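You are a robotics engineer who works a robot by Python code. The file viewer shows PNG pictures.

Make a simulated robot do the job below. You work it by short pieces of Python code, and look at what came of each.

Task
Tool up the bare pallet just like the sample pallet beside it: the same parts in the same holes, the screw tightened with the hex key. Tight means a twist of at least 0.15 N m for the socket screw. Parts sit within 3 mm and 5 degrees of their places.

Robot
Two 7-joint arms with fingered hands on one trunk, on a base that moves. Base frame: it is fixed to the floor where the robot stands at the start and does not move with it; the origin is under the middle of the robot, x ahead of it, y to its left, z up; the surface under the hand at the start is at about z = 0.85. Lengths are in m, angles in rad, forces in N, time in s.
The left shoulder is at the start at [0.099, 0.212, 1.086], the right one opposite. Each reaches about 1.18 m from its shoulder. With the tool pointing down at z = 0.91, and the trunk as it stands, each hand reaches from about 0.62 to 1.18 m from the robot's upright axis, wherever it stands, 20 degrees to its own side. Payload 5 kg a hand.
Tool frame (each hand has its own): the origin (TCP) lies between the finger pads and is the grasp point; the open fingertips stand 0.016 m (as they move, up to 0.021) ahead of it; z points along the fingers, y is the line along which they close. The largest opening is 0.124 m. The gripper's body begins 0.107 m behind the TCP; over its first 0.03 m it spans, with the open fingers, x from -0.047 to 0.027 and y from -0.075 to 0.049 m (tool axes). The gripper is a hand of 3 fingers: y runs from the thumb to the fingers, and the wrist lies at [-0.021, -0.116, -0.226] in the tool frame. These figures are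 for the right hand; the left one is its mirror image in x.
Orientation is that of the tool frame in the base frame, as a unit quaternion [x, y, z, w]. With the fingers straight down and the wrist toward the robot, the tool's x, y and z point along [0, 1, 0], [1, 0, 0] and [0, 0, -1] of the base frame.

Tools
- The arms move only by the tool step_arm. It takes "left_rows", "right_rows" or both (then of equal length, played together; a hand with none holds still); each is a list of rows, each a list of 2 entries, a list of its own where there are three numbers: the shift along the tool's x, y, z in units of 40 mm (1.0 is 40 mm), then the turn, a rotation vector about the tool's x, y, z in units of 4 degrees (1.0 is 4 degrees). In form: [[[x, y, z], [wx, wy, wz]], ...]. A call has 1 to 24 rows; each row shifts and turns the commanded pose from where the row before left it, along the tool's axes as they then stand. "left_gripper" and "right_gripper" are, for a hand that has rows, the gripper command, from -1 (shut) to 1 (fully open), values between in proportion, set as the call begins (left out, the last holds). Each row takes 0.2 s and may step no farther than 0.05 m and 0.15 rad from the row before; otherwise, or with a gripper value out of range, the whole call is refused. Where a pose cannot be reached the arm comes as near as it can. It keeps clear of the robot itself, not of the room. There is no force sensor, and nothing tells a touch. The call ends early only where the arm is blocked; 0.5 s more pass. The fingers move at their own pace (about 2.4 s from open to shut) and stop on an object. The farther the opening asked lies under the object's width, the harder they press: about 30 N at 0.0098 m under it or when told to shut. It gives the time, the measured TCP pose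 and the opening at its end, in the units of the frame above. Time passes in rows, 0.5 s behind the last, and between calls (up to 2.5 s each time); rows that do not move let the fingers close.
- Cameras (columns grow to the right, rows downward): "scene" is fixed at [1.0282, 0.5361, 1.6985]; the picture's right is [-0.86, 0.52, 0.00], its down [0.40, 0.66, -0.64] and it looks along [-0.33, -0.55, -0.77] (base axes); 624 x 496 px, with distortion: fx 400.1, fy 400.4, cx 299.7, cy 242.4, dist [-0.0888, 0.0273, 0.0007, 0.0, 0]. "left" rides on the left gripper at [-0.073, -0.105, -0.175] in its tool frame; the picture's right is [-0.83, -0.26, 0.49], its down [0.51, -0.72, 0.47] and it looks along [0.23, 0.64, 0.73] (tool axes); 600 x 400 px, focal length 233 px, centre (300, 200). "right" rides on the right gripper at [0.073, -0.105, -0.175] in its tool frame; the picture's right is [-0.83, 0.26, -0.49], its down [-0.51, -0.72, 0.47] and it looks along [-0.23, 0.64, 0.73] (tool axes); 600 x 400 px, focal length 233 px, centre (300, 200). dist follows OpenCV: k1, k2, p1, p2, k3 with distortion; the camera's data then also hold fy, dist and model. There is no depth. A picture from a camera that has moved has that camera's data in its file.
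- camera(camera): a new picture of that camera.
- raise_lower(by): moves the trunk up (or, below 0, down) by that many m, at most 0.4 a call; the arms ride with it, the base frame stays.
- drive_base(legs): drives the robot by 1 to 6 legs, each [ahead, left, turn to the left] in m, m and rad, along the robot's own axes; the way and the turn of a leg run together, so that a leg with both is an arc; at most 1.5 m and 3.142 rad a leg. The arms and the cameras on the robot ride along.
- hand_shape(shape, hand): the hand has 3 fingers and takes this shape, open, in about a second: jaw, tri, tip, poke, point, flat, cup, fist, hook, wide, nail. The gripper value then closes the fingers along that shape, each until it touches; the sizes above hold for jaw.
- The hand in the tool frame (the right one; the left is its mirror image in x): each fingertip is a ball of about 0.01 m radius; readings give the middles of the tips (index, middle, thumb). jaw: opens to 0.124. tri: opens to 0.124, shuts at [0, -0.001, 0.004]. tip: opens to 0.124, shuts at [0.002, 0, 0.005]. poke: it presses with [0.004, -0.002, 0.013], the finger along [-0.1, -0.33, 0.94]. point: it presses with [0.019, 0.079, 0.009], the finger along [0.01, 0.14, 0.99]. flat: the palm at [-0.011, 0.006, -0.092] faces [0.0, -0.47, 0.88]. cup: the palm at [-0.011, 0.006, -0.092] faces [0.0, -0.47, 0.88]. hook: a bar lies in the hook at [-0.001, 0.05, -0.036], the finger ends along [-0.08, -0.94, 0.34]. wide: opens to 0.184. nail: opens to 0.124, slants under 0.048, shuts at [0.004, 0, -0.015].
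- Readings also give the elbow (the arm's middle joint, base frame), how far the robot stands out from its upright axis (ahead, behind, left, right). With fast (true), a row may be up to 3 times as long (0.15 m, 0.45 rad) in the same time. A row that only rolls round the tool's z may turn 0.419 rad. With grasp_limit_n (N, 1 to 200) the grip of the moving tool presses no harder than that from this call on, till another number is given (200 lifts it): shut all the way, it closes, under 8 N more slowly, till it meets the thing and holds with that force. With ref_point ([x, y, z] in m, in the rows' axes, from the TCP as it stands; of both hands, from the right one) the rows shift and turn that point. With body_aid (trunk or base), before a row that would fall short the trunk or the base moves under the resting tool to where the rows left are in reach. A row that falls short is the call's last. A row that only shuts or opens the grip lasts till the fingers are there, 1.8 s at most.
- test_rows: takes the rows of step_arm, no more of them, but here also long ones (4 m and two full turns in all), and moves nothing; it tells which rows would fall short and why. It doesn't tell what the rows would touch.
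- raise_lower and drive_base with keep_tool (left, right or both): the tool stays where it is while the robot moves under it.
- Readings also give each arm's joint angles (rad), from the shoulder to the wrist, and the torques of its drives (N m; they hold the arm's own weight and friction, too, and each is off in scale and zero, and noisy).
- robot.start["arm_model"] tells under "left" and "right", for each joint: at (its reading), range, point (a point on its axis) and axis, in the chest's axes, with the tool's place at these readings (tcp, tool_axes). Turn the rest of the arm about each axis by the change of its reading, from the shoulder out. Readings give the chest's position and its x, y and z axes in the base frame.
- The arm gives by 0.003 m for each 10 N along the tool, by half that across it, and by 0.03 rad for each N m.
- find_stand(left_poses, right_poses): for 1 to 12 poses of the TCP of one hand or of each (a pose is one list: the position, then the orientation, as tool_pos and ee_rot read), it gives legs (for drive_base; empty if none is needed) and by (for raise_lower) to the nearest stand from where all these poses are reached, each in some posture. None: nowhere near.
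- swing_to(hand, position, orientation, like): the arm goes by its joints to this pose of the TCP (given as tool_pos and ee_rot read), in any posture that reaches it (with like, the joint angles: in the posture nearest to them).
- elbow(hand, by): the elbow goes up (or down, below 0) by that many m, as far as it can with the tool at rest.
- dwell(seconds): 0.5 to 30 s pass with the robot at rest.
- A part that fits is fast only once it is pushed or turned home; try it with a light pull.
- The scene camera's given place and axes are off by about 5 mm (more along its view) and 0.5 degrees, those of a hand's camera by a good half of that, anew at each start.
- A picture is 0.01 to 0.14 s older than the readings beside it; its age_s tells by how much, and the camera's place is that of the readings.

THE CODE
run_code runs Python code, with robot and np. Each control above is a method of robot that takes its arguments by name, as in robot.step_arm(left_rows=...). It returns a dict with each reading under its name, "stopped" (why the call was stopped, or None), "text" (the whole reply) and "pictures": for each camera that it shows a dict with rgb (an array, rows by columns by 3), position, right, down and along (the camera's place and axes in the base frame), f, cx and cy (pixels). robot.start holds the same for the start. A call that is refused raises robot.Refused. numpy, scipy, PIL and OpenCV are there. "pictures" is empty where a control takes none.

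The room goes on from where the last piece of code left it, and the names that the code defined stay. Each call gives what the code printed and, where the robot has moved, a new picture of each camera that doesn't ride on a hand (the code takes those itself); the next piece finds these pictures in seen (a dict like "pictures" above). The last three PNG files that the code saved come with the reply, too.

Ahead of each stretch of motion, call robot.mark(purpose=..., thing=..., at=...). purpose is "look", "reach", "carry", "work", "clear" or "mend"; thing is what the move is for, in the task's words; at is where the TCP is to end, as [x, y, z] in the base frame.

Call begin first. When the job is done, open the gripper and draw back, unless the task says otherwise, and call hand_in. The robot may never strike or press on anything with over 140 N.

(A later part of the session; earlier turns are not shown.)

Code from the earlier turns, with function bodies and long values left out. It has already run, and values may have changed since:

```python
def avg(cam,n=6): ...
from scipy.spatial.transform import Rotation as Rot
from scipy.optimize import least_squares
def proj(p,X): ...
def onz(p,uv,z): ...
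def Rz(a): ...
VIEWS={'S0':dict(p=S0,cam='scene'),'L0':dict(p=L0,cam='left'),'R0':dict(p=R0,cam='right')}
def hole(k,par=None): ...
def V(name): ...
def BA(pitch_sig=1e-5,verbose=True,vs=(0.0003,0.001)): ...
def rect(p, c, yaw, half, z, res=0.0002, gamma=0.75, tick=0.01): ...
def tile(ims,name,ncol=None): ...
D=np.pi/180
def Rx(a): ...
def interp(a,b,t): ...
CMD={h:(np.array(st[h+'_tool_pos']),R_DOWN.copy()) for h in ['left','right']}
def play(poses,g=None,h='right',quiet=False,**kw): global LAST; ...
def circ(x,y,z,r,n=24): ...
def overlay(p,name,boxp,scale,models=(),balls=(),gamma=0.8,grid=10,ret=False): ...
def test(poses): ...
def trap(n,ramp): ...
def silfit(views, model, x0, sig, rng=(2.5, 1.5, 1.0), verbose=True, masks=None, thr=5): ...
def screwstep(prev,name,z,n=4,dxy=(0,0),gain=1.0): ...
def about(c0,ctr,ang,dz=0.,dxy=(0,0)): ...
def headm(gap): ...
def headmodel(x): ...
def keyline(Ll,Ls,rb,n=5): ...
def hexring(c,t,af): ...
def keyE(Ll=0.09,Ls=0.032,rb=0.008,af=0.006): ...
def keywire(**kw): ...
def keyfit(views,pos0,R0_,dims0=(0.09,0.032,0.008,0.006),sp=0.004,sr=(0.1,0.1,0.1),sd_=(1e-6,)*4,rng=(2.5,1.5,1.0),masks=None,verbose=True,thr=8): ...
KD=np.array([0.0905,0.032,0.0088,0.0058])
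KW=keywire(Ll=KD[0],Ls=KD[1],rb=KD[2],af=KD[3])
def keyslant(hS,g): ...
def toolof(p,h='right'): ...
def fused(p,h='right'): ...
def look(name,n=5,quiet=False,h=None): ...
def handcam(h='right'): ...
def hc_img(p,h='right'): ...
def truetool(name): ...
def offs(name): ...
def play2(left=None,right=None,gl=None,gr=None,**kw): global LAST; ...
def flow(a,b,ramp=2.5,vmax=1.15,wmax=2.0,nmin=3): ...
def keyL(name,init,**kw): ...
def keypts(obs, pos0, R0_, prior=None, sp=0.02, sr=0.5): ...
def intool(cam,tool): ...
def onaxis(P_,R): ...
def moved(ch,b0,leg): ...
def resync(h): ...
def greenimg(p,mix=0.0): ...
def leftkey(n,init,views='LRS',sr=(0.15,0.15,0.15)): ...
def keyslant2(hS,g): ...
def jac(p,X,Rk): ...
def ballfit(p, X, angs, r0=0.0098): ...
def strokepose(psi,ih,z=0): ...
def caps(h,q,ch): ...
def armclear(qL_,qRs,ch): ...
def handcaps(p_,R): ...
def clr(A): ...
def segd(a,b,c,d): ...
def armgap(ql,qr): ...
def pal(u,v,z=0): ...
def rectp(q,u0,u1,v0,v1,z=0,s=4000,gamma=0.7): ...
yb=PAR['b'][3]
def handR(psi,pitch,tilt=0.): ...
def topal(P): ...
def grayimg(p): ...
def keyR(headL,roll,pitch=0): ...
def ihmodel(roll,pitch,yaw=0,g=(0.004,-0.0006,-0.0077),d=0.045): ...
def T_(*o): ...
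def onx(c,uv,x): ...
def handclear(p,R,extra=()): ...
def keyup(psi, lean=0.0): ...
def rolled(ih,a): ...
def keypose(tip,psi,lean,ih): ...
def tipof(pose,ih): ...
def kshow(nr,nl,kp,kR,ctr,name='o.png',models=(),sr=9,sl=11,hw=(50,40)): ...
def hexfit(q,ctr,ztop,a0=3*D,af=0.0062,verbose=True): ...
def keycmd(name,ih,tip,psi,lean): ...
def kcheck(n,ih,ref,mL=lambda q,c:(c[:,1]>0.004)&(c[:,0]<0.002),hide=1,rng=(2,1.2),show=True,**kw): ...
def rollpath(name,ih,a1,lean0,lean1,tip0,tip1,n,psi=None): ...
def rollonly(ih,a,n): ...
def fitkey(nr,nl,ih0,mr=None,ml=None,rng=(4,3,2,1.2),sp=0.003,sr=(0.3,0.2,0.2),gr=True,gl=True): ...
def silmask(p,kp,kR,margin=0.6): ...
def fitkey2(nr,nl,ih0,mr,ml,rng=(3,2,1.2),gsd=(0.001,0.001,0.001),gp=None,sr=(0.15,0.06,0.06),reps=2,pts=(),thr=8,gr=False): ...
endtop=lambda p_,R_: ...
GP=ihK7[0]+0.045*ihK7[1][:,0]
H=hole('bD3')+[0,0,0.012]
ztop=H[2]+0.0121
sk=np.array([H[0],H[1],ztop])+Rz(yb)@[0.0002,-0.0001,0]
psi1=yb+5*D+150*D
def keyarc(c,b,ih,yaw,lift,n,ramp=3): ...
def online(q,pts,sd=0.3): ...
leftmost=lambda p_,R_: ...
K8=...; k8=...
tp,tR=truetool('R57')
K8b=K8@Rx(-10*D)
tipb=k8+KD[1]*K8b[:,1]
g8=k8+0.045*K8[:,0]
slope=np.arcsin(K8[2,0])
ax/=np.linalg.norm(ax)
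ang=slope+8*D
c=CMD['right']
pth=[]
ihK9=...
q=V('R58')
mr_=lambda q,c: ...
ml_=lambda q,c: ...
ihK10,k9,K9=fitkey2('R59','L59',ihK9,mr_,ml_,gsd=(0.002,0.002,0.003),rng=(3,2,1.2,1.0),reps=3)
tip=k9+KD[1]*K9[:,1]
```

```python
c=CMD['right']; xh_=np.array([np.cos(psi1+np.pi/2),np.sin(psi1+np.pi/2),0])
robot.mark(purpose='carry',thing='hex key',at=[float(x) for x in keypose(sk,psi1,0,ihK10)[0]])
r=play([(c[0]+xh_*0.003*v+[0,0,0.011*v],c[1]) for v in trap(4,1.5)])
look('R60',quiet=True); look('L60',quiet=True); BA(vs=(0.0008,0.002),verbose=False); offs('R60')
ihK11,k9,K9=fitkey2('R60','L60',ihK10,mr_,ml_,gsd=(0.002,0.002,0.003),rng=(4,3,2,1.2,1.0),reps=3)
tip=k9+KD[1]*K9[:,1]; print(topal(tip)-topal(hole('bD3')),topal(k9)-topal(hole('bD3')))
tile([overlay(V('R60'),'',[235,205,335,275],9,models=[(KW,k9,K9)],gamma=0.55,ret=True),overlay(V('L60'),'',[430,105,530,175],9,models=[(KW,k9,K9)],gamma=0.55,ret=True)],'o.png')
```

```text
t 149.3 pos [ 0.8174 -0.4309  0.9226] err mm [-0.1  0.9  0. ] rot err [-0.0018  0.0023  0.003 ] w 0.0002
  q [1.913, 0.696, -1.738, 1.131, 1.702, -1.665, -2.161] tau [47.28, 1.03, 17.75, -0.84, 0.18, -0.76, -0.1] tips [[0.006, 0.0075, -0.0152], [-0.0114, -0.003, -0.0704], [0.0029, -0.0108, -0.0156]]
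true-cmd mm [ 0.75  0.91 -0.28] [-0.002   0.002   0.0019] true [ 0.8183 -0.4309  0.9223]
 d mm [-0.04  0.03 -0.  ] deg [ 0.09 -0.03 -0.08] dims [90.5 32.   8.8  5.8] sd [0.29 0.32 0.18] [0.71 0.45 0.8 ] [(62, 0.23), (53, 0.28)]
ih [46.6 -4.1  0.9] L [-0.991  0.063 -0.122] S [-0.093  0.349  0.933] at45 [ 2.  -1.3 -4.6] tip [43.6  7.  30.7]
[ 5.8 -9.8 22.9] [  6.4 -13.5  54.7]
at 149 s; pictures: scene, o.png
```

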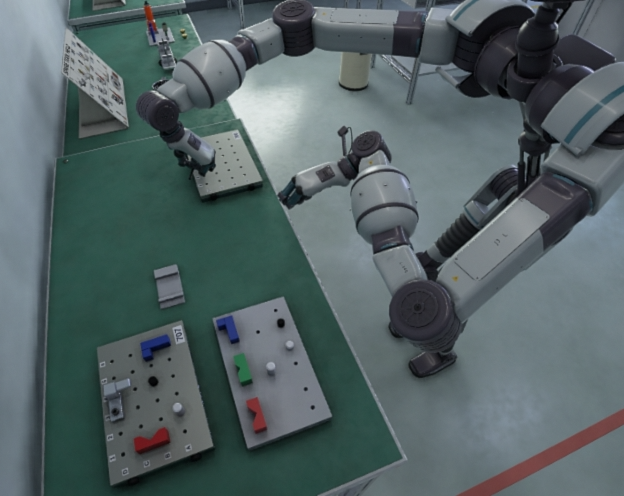

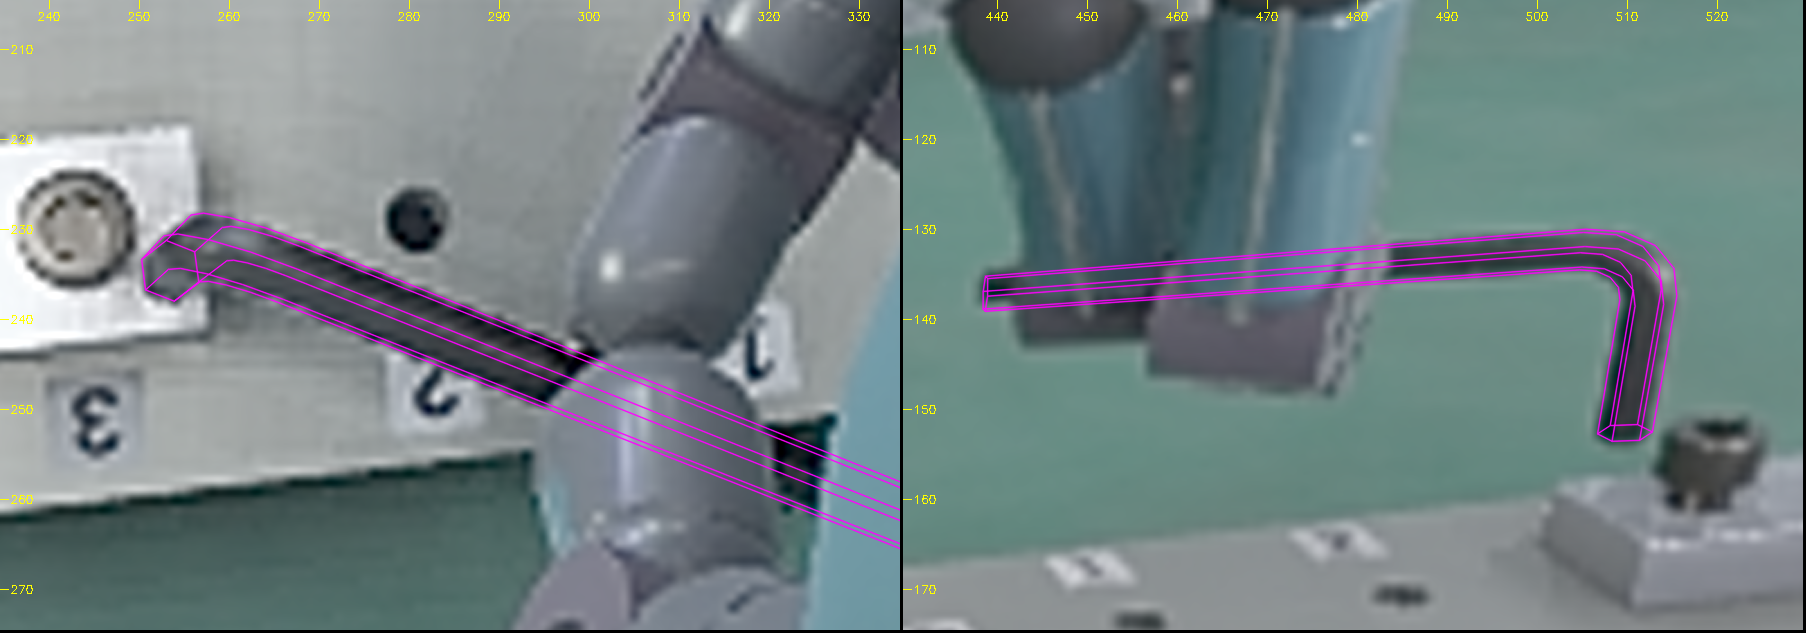

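```python
GP=ihK11[0]+0.045*ihK11[1][:,0]
psi1=yb+3*D+150*D
b=keycmd('R60',ihK11,sk+[0,0,0.002],psi1,0); c=CMD['right']
t0,t1=tipof(c,ihK11),tipof(b,ihK11); tv=ihK11[0]+KD[1]*ihK11[1][:,1]
pth=[]
for v,dz in ((0.05,0.003),(0.3,0.0048),(0.65,0.0035),(0.92,0.0015),(1,0)):
    R_=interp(c,b,v)[1]; pth.append((t0*(1-v)+t1*v+[0,0,dz]-R_@tv,R_))
r=play(pth)
def kc(n,ih,ref=None,hide=0.04,show=True,rng=(3,2,1.2,1.0),pts=(),mlx=0.03):
    ref=sk if ref is None else ref
    nr,nl='R%d'%n,'L%d'%n
    if nr not in VIEWS: look(nr,quiet=True); look(nl,quiet=True); BA(vs=(0.0008,0.002),verbose=False)
    offs(nr)
    ih,kp,kR=fitkey2(nr,nl,ih,lambda q,c:(c[:,0]<0.036)&(c[:,0]>0.006),lambda q,c:(c[:,0]<mlx)&(c[:,1]<hide),gsd=(0.001,0.001,0.002),sr=(0.02,0.06,0.06),rng=rng,reps=2,pts=pts)
    tip=kp+KD[1]*kR[:,1]; psi=np.arctan2(kR[1,0],kR[0,0])+np.pi/2; S_=Rz(psi).T@kR[:,1]
    print('tip-ref (u,v,z)',(topal(tip)-topal(ref)).round(1),'in (y,x) of hand',(Rz(psi).T@(tip-ref)*1000).round(2),'psi %.1f lean %.1f pitch %.1f'%(psi/D,np.degrees(np.arcsin(-S_[0])),np.degrees(np.arcsin(kR[2,0]))))
    if show:
        ims=[]
        for mod in ([(KW,kp,kR)],[]):
            for n_ in (nr,nl):
                u=proj(V(n_),np.array([ref+[0,0,0.008]]))[0].astype(int); ims.append(overlay(V(n_),'',[u[0]-25,u[1]-20,u[0]+35,u[1]+18],15,models=mod,gamma=0.55,ret=True))
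        tile(ims,'o.png',2)
    return ih,kp,kR
ihK12,kp,kR=kc(61,ihK11,hide=0.029)
```

```text
t 150.6 pos [ 0.8093 -0.4426  0.9309] err mm [-0.5  0.8  0. ] rot err [-0.003   0.0048  0.0027] w 0.0002
  q [1.901, 0.759, -1.684, 1.141, 1.763, -1.653, -2.218] tau [45.72, 1.37, 18.57, -0.16, 0.36, -0.66, -0.13] tips [[0.006, 0.0075, -0.0152], [-0.0114, -0.003, -0.0704], [0.0029, -0.0108, -0.0156]]
true-cmd mm [-0.48  0.09  0.1 ] [-0.0038  0.0046 -0.    ] true [ 0.8093 -0.4433  0.931 ]
 d mm [-0.    0.01 -0.01] deg [ 0.12 -0.04 -0.03] dims [90.5 32.   8.8  5.8] sd [0.31 0.34 0.24] [1.09 0.58 0.89] [(32, 0.26), (52, 0.24)]
ih [46.7 -4.2  0.9] L [-0.989  0.061 -0.135] S [-0.105  0.354  0.929] at45 [ 2.2 -1.5 -5.2] tip [43.4  7.1 30.6]
tip-ref (u,v,z) [-1.2  0.7  2.6] in (y,x) of hand [0.71 1.2  2.56] psi 143.2 lean -0.3 pitch 0.6
at 151 s; pictures: scene, o.png
```

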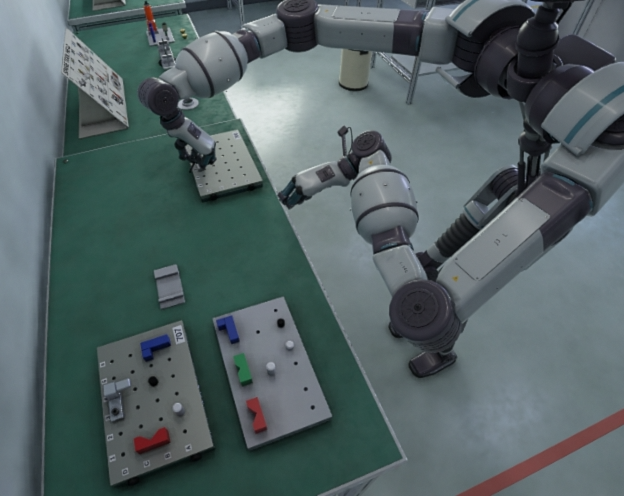

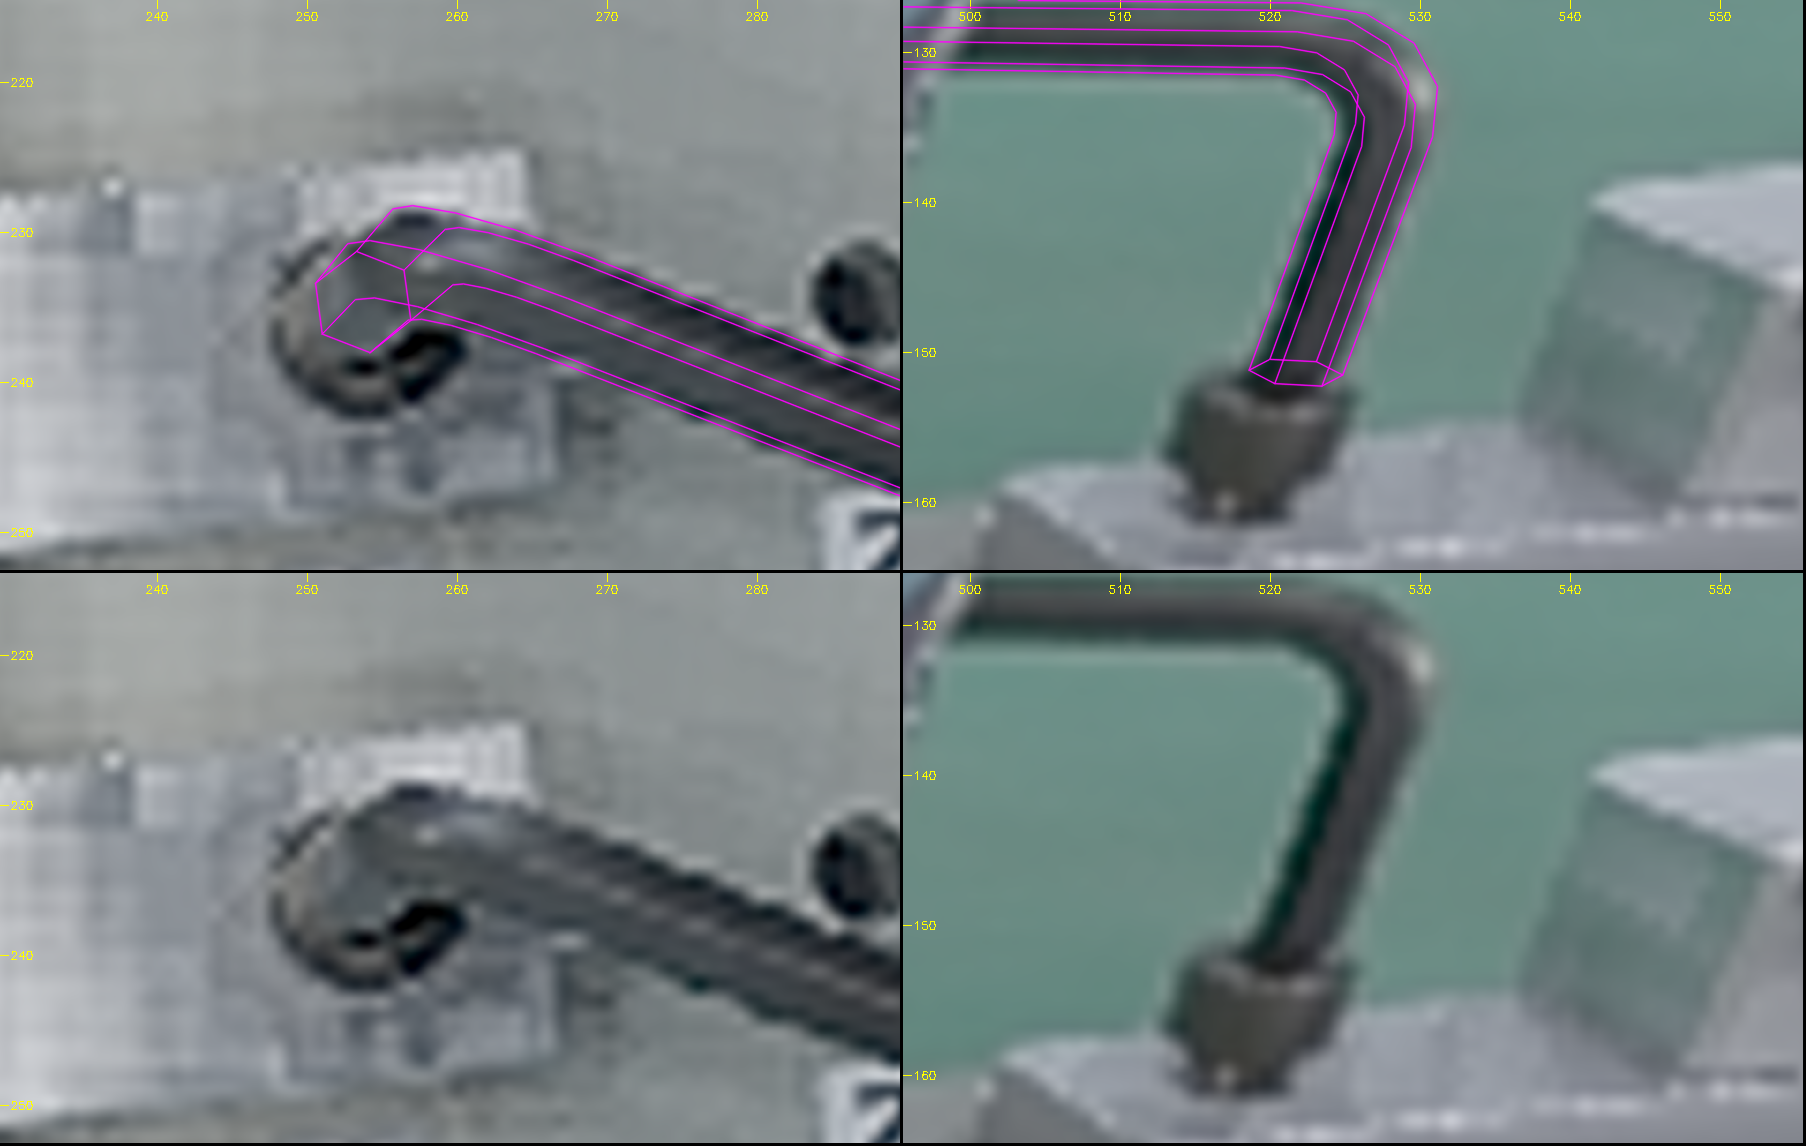

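```python
def headfit(n,gap0,fixr=None,keym=None):
    vr,vl=V('R%d'%n),V('L%d'%n)
    yl=proj(vl,np.array([H+[0,0,gap0+0.001]]))[0,1]
    mk=lambda v:(lambda q:np.ones(len(q),bool)) if keym is None else silmask(v,*keym,margin=-1.5)
    m1,m2=mk(vr),mk(vl)
    x=silfit([vr,vl],headmodel,[H[0],H[1],H[2]+gap0,0.0065],[0.001,0.001,0.001,0.0003 if fixr is None else 1e-6],rng=(1.5,1.2,1.0),verbose=False,masks=[m1,lambda q:m2(q)&(q[:,1]<yl)])
    print(n,'head (u,v,gap)',(topal(x[:3])-topal(H)).round(2),'r',round(x[3]*1000,2)); return x
xs=[headfit(n,0.0042) for n in (58,59)]; x60=headfit(60,0.0042,keym=(k9,K9)); x61=headfit(61,0.0042,keym=(kp,kR))
tp,tR=truetool('R61')
for ih in (ihK9,ihK10,ihK11,ihK12): print(topal(tipof((tp,tR),ih))-topal(H))
hm=lambda x:(np.array(circ(0,0,0,x[3]*1000)+circ(0,0,8,x[3]*1000))/1000,x[:3],np.eye(3))
ims=[]
for n,x in ((60,x60),(61,x61)):
    for n_ in ('R%d'%n,'L%d'%n):
        u=proj(V(n_),np.array([sk]))[0].astype(int); ims.append(overlay(V(n_),'',[u[0]-14,u[1]-12,u[0]+14,u[1]+12],16,models=[hm(x)],gamma=0.55,ret=True))
tile(ims,'o.png',4)
```

```text
58 head (u,v,gap) [0.1 0.2 4. ] r 6.43
59 head (u,v,gap) [0.1 0.2 4.3] r 6.37
60 head (u,v,gap) [0.1 0.1 4.2] r 6.37
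61 head (u,v,gap) [-0.3 -0.2  4.7] r 6.39
[-0.8  0.9 14.8]
[-0.9  1.2 14.7]
[-1.   1.1 14.7]
[-1.   0.8 14.7]
at 151 s; pictures: o.png
```

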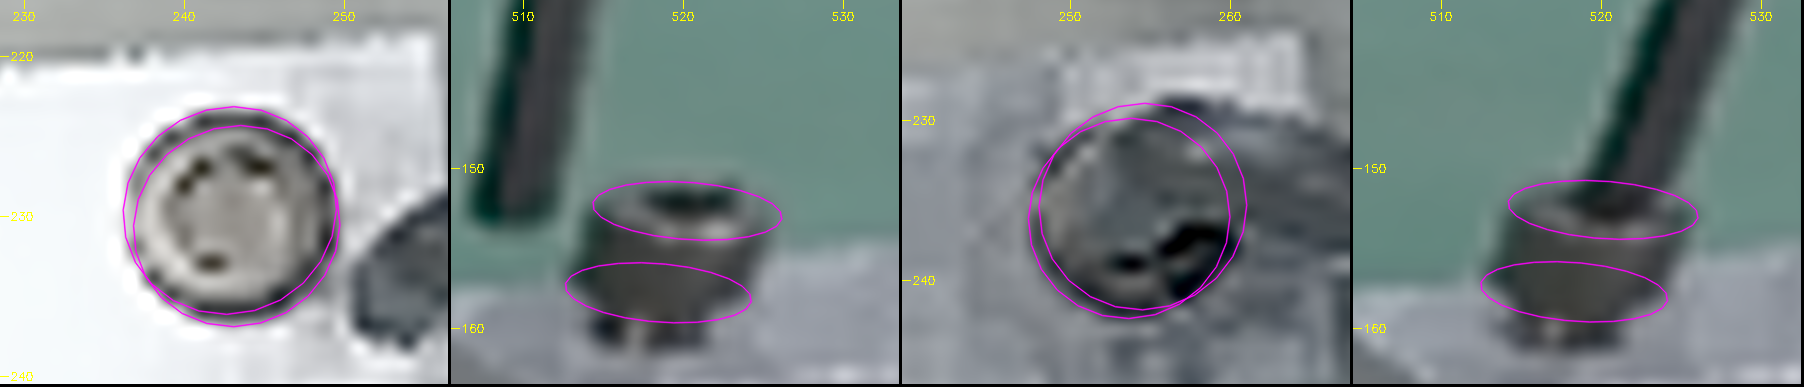

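```python
sk=np.array([H[0],H[1],H[2]+0.0122])+Rz(yb)@[0.00005,-0.0001,0]
ihU=(0.5*(ihK11[0]+ihK12[0]),Rot.from_matrix([ihK11[1],ihK12[1]]).mean().as_matrix())
tp,tR=truetool('R61'); e=sk+[0,0,0.0008]-tipof((tp,tR),ihU); print(e*1000)
c=CMD['right']
robot.mark(purpose='work',thing='socket screw',at=[float(x) for x in c[0]+e+[0,0,-0.005]])
r=play([(c[0]+e*[1,1,0.4],c[1]),(c[0]+e,c[1])])
ihK12,kp,kR=kc(62,ihU,hide=0.028)
tp,tR=truetool('R62'); print('with fixed in-hand',topal(tipof((tp,tR),ihU))-topal(sk))
```

```text
[ 1.1851  0.696  -1.6399]
t 151.4 pos [ 0.8119 -0.4427  0.9285] err mm [ 0.9  0.  -0.7] rot err [-0.003   0.0048  0.0027] w 0.0002
  q [1.897, 0.752, -1.682, 1.133, 1.761, -1.651, -2.22] tau [45.93, 1.5, 17.91, -0.04, 0.15, -0.52, -0.1] tips [[0.006, 0.0075, -0.0152], [-0.0114, -0.003, -0.0704], [0.0029, -0.0108, -0.0156]]
true-cmd mm [ 0.34  0.41 -0.31] [-0.0042  0.0042  0.0001] true [ 0.8114 -0.4423  0.9289]
 d mm [-0.   -0.01  0.01] deg [-0.11  0.03 -0.  ] dims [90.5 32.   8.8  5.8] sd [0.33 0.34 0.24] [1.08 0.57 0.92] [(32, 0.2), (50, 0.22)]
ih [46.9 -4.5  0.3] L [-0.99   0.072 -0.123] S [-0.091  0.347  0.934] at45 [ 2.3 -1.3 -5.3] tip [44.   6.5 30.1]
tip-ref (u,v,z) [0.9 0.1 1.1] in (y,x) of hand [-0.77 -0.32  1.12] psi 143.6 lean 0.1 pitch -0.3
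with fixed in-hand [ 0.8 -0.4  0.4]
at 151 s; pictures: scene, o.png
```

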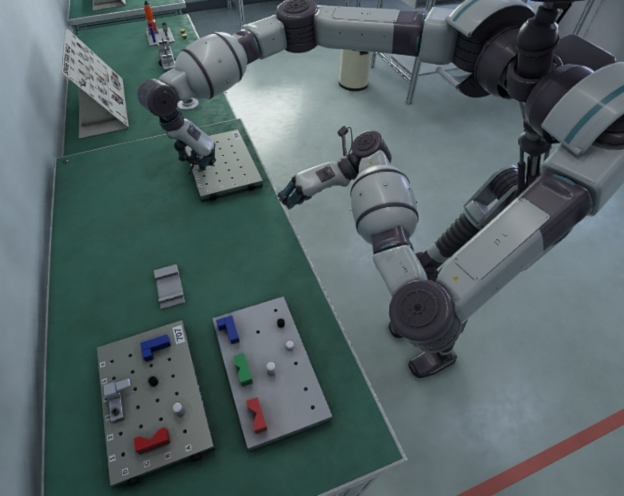

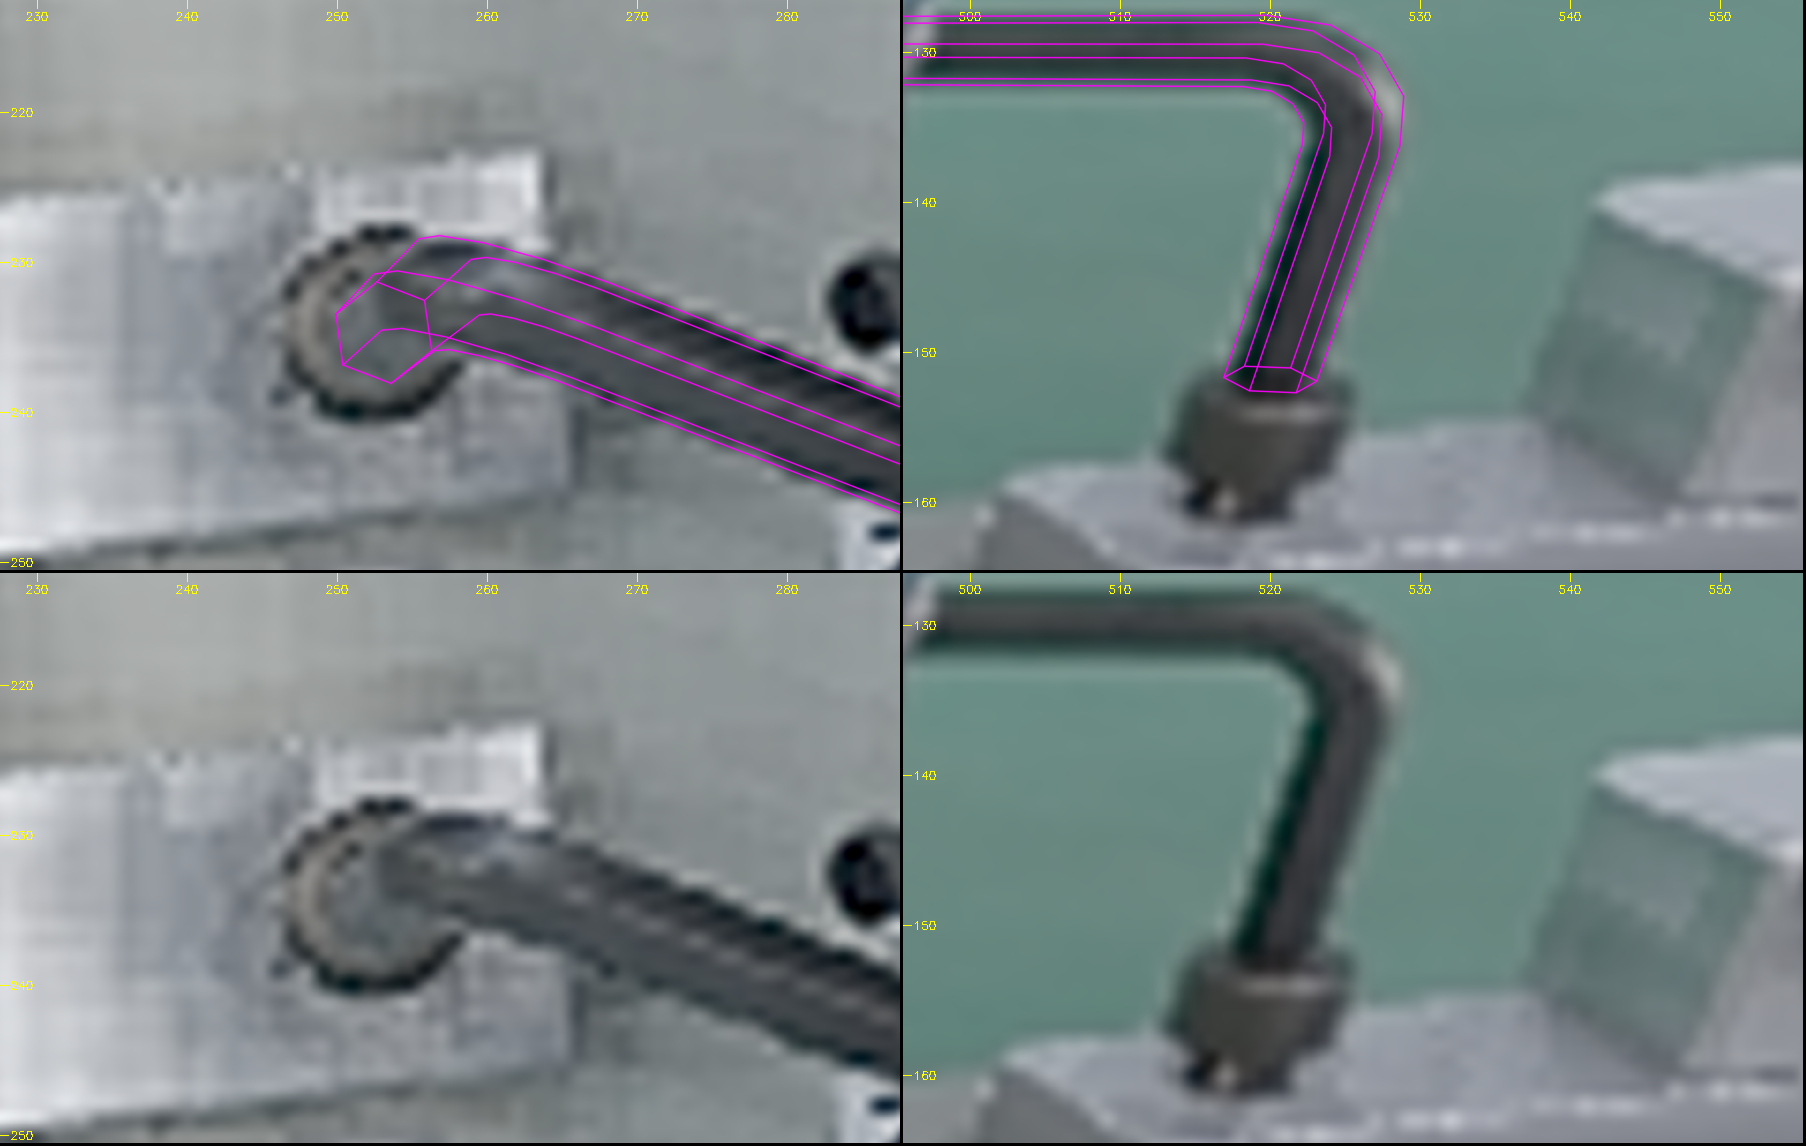

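```python
c=CMD['right']; e=Rz(yb)@[-0.0007,-0.00015,0]
r=play([(c[0]+e+[0,0,-0.0002],c[1]),(c[0]+e+[0,0,-0.0009],c[1]),(c[0]+e+[0,0,-0.0018],c[1])])
ihK13,kp,kR=kc(63,ihU,hide=0.027)
tp,tR=truetool('R63'); print('with fixed in-hand',topal(tipof((tp,tR),ihU))-topal(sk))
```

```text
t 152.3 pos [ 0.8102 -0.4422  0.9278] err mm [-0.1  0.5  0.4] rot err [-0.0048  0.004   0.0026] w 0.0002
  q [1.897, 0.756, -1.682, 1.138, 1.759, -1.651, -2.218] tau [44.76, 2.05, 17.35, -0.53, 0.05, -0.62, -0.11] tips [[0.006, 0.0075, -0.0152], [-0.0114, -0.003, -0.0704], [0.0029, -0.0108, -0.0156]]
true-cmd mm [0.   0.62 0.82] [-0.0044  0.0041  0.0004] true [ 0.8103 -0.4421  0.9283]
 d mm [ 0.06 -0.08  0.01] deg [-0.07  0.03  0.17] dims [90.5 32.   8.8  5.8] sd [0.32 0.34 0.24] [1.08 0.57 0.92] [(32, 0.18), (50, 0.25)]
ih [46.7 -4.7 -0.4] L [-0.991  0.071 -0.111] S [-0.08   0.347  0.934] at45 [ 2.1 -1.5 -5.4] tip [44.1  6.4 29.5]
tip-ref (u,v,z) [-0.3  0.1  1.1] in (y,x) of hand [0.28 0.27 1.08] psi 143.3 lean 0.0 pitch -0.9
with fixed in-hand [-0.2 -0.4 -0.3]
at 152 s; pictures: scene, o.png
```

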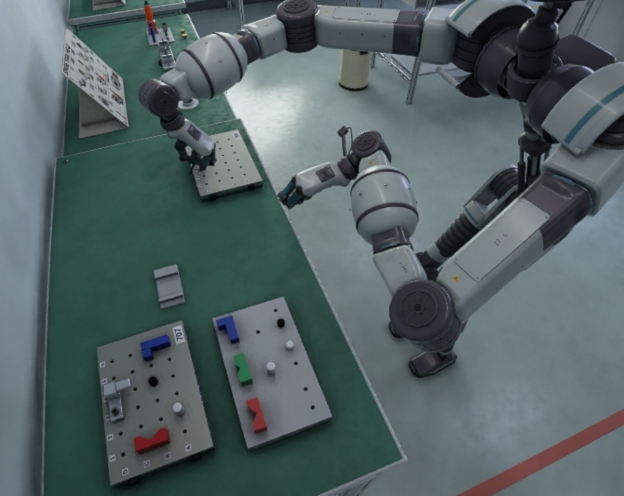

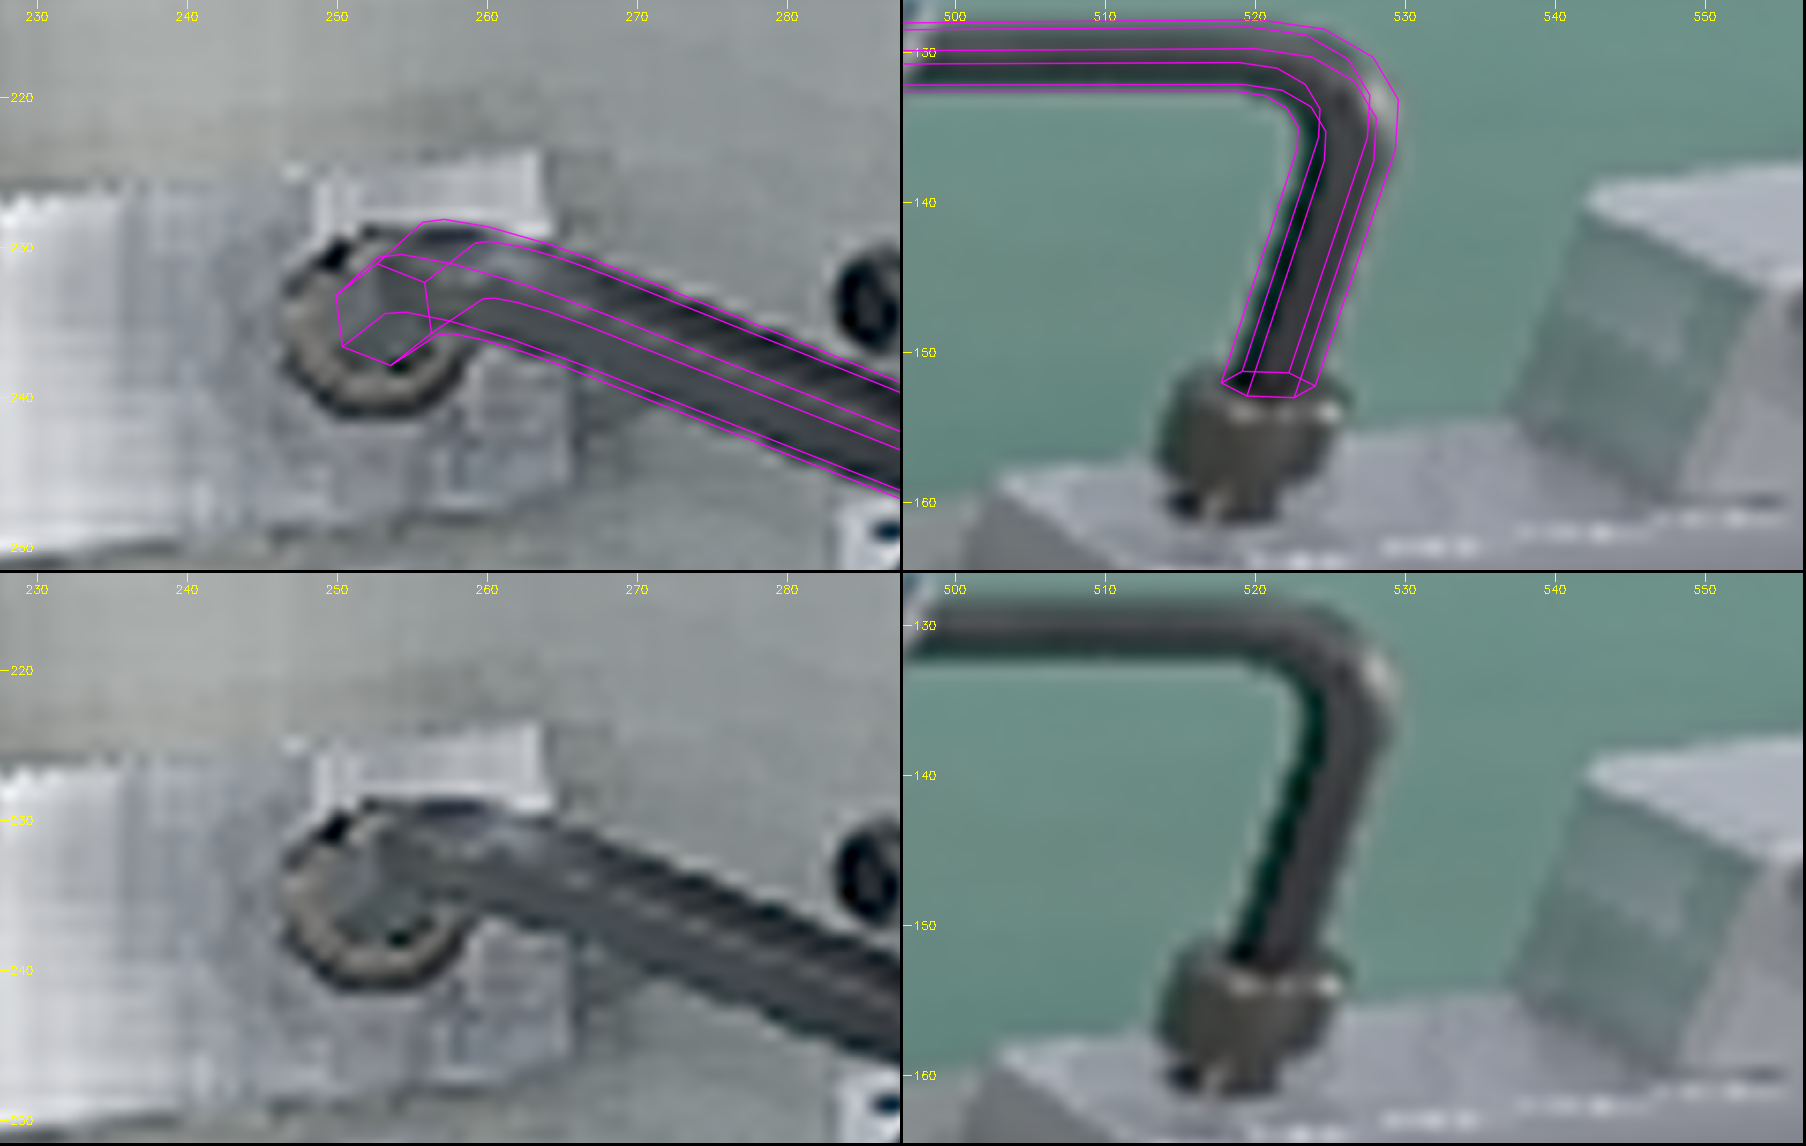

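```python
c=CMD['right']; e=Rz(psi1)@[-0.0004,-0.0002,0]
ctr=tipof(c,ihK13)
pth=[about(c,ctr,a*D,dz,e[:2]*k) for a,dz,k in ((0,-0.0003,0.6),(-1,-0.0006,1),(-3,-0.001,1),(-5,-0.0013,1))]
r=play(pth)
ihK14,kp,kR=kc(64,ihK13,hide=0.026)
tp,tR=truetool('R64'); print('with fixed in-hand',topal(tipof((tp,tR),ihK13))-topal(sk))
```

```text
t 153.6 pos [ 0.8145 -0.4428  0.926 ] err mm [ 0.6  2.7 -0.1] rot err [-0.0027  0.0003  0.0004] w 0.0002
  q [1.895, 0.744, -1.691, 1.103, 1.785, -1.63, -2.159] tau [45.81, 2.11, 17.95, 0.3, 0.3, -0.59, -0.14] tips [[0.006, 0.0075, -0.0152], [-0.0114, -0.003, -0.0704], [0.0029, -0.0108, -0.0156]]
true-cmd mm [0.43 1.41 0.62] [-0.0033  0.0009  0.0006] true [ 0.8143 -0.444   0.9268]
 d mm [ 0.11 -0.26 -0.02] deg [-0.06 -0.03  0.59] dims [90.5 32.   8.8  5.8] sd [0.34 0.37 0.24] [1.09 0.58 1.  ] [(32, 0.22), (49, 0.28)]
ih [46.9 -5.1 -1.7] L [-0.993  0.079 -0.086] S [-0.054  0.344  0.937] at45 [ 2.3 -1.6 -5.6] tip [45.2  5.9 28.3]
tip-ref (u,v,z) [-0.1  0.   0.9] in (y,x) of hand [0.08 0.05 0.88] psi 138.2 lean 0.2 pitch -2.3
with fixed in-hand [ 0.5 -0.8 -0.6]
at 154 s; pictures: scene, o.png
```

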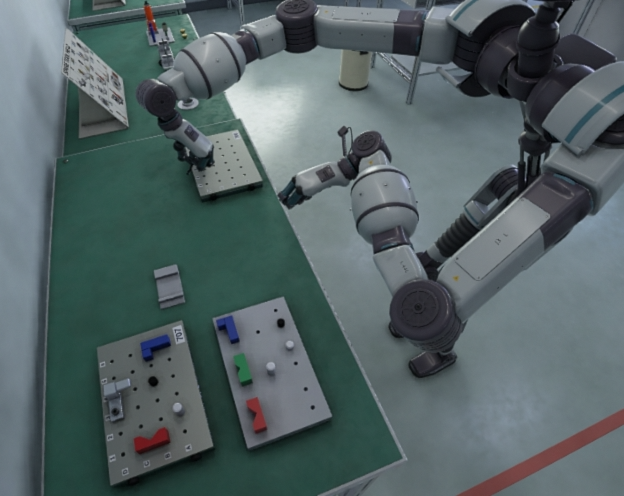

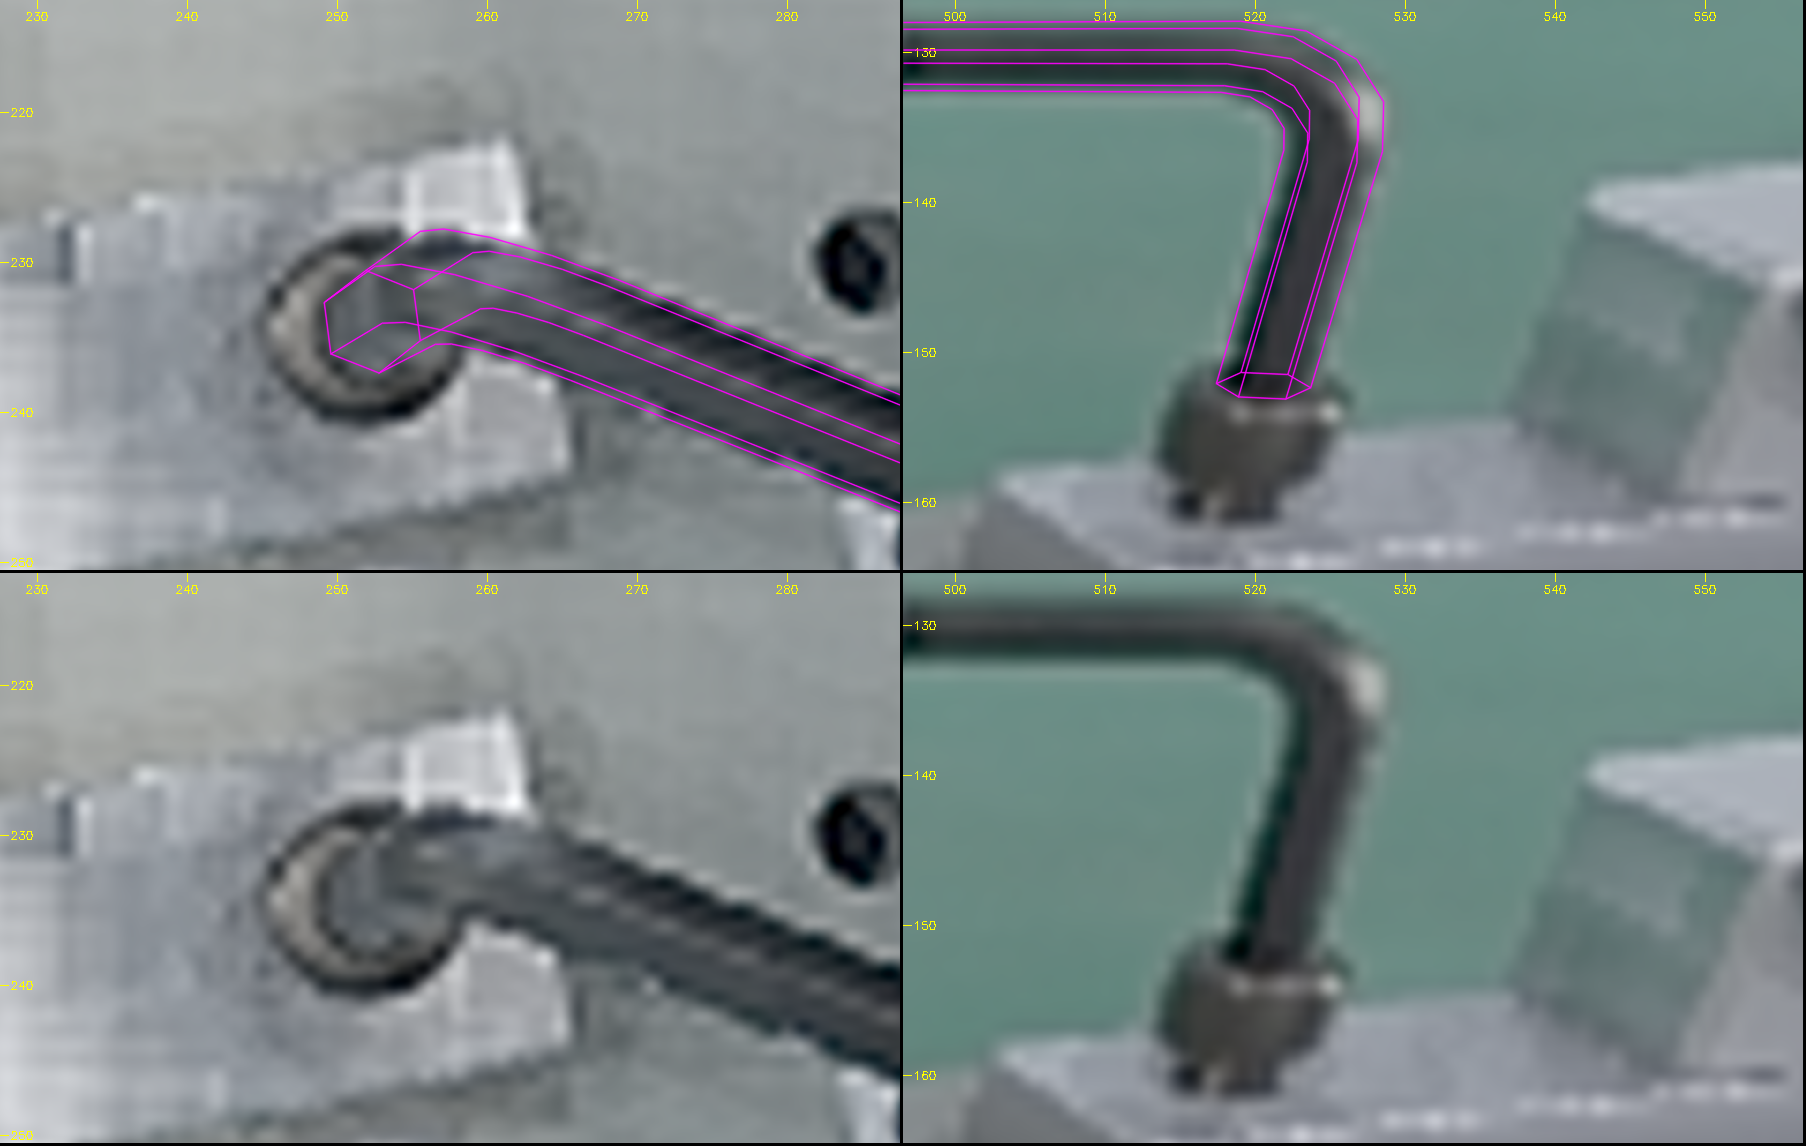

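```python
from scipy.ndimage import gaussian_filter
def hexscan(q,ctr,mode):
    A=np.asarray(q['rgb'],float).mean(2); u=proj(q,np.array([ctr]))[0]
    X,Y=np.meshgrid(np.arange(int(u[0])-12,int(u[0])+14),np.arange(int(u[1])-12,int(u[1])+14)); uv=np.c_[X.ravel(),Y.ravel()].astype(float)
    P_=onz(q,uv,ctr[2])[:,:2]-ctr[:2]; sel=np.linalg.norm(P_,axis=1)<0.0048; uv=uv[sel]; I=A[uv[:,1].astype(int),uv[:,0].astype(int)]
    sub=np.array([[i,j] for i in (-.33,0,.33) for j in (-.33,0,.33)]); PP=np.stack([onz(q,uv+s_,ctr[2])[:,:2]-ctr[:2] for s_ in sub])
    out=[]
    for a in np.arange(-30,30,5):
        def model(x):
            d=PP-x[:2]*1e-3; ang=yb+a*D+np.pi/6+np.arange(6)*np.pi/3; s_=(d[...,None,0]*np.cos(ang)+d[...,None,1]*np.sin(ang)).max(-1)-x[2]*5e-4
            w=(1/(1+np.exp(-s_/1.2e-4))).mean(0); e=np.exp(-(s_/3e-4)**2).mean(0); d=d.mean(0)*200
            B=np.c_[w,1-w,w*d[:,0],w*d[:,1],(1-w)*d[:,0],(1-w)*d[:,1],e,e*d[:,0],e*d[:,1]]; return np.r_[B@np.linalg.lstsq(B,I,rcond=None)[0]-I,x[:2]/0.03,(x[2]-6.3)/0.05]
        s_=least_squares(model,[0,0,6.3]); out.append(np.sqrt(2*s_.cost/len(I)))
    return np.array(out)
print(np.arange(-30,30,5))
ims=[]
for n in ('R51','R52','R53','R54','R55','R56','R57','R58','R59','R60'):
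    q=V(n); u=proj(q,np.array([sk]))[0]
    if 10<u[0]<590 and 10<u[1]<390:
        o=hexscan(q,sk,0); print(n,u.round(),(o/o.mean()).round(2),'best',np.arange(-30,30,5)[o.argmin()])
        im=rect(q,sk,yb,0.007,sk[2],res=0.00004,gamma=0.6,tick=0).astype(float); cc=im[90:260,90:260]; ims.append(np.clip((im-np.percentile(cc,1))/(np.percentile(cc,99)-np.percentile(cc,1))*230,0,255).astype(np.uint8))
tile(ims,'h.png',5)
```

```text
[-30 -25 -20 -15 -10  -5   0   5  10  15  20  25]
R51 [262. 335.] [1.09 1.11 1.1  1.06 1.02 0.97 0.93 0.89 0.87 0.92 0.99 1.05] best 10
R52 [261. 327.] [1.08 1.1  1.09 1.08 1.03 0.99 0.91 0.88 0.89 0.94 0.98 1.04] best 5
R53 [266. 316.] [1.09 1.09 1.06 1.03 0.99 0.97 0.96 0.93 0.94 0.93 0.98 1.04] best 15
R54 [251. 339.] [1.01 1.   0.98 0.98 0.98 0.98 0.98 0.99 1.02 1.03 1.03 1.02] best -5
R55 [247. 337.] [1.   1.   1.   1.01 1.02 1.02 1.01 1.01 0.99 0.98 0.97 0.99] best 20
R56 [250. 319.] [1.   1.01 1.02 1.03 1.05 1.   0.97 1.   0.97 0.98 0.99 0.99] best 0
R57 [255. 236.] [1.   0.99 0.99 0.98 0.99 1.   1.02 1.03 1.02 1.   0.98 1.01] best -15
R58 [239. 228.] [1.07 1.05 1.02 0.99 0.96 0.96 0.94 0.96 0.97 1.   1.03 1.05] best 0
R59 [239. 228.] [0.97 1.02 1.06 1.06 1.03 1.02 0.99 0.97 0.98 0.98 0.95 0.95] best 25
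R60 [243. 230.] [0.97 1.04 1.08 1.06 1.03 1.   0.98 0.99 1.   0.99 0.93 0.93] best 20
at 154 s; pictures: h.png
```

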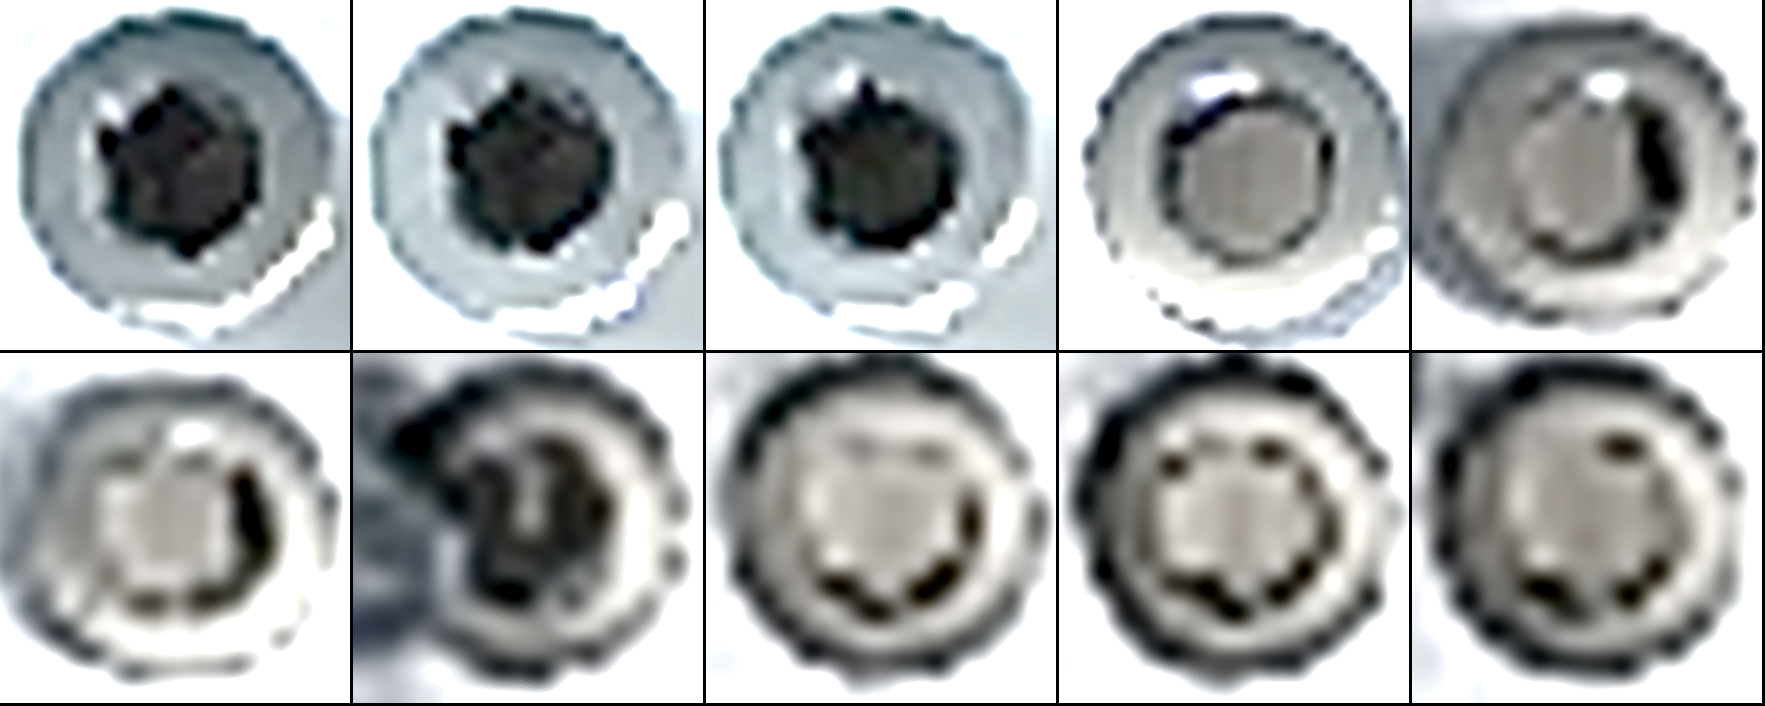

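```python
c=CMD['right']; ctr=tipof(c,ihK14)
pth=[about(c,ctr,a*D,dz) for a,dz in ((2,0),(5,-0.0001),(8,-0.0002),(10.5,-0.0004),(12,-0.0006))]
r=play(pth)
ihK15,kp,kR=kc(65,ihK14,hide=0.025)
tp,tR=truetool('R65'); print('with fixed in-hand',topal(tipof((tp,tR),ihK14))-topal(sk))
```

```text
t 154.9 pos [ 0.8068 -0.436   0.9254] err mm [ 1.   3.5 -0.1] rot err [-0.0028 -0.0022  0.0025] w 0.0002
  q [1.895, 0.768, -1.693, 1.182, 1.737, -1.649, -2.309] tau [44.89, 2.77, 17.83, -0.21, 0.04, -0.69, -0.05] tips [[0.006, 0.0075, -0.0152], [-0.0114, -0.003, -0.0704], [0.0029, -0.0108, -0.0156]]
true-cmd mm [0.74 1.77 0.17] [-0.0037 -0.001  -0.002 ] true [ 0.8066 -0.4377  0.9257]
 d mm [ 0.05 -0.09 -0.  ] deg [-0.09 -0.01  0.23] dims [90.5 32.   8.8  5.8] sd [0.35 0.38 0.22] [1.08 0.55 1.14] [(30, 0.17), (45, 0.3)]
ih [47.  -5.6 -2.8] L [-0.994  0.093 -0.058] S [-0.023  0.339  0.941] at45 [ 2.2 -1.4 -5.4] tip [46.2  5.3 27.3]
tip-ref (u,v,z) [-0.1  0.4  1. ] in (y,x) of hand [-0.06  0.44  1.06] psi 150.3 lean 0.4 pitch -4.1
with fixed in-hand [ 0.1 -0.5 -0.2]
at 155 s; pictures: scene, o.png
```

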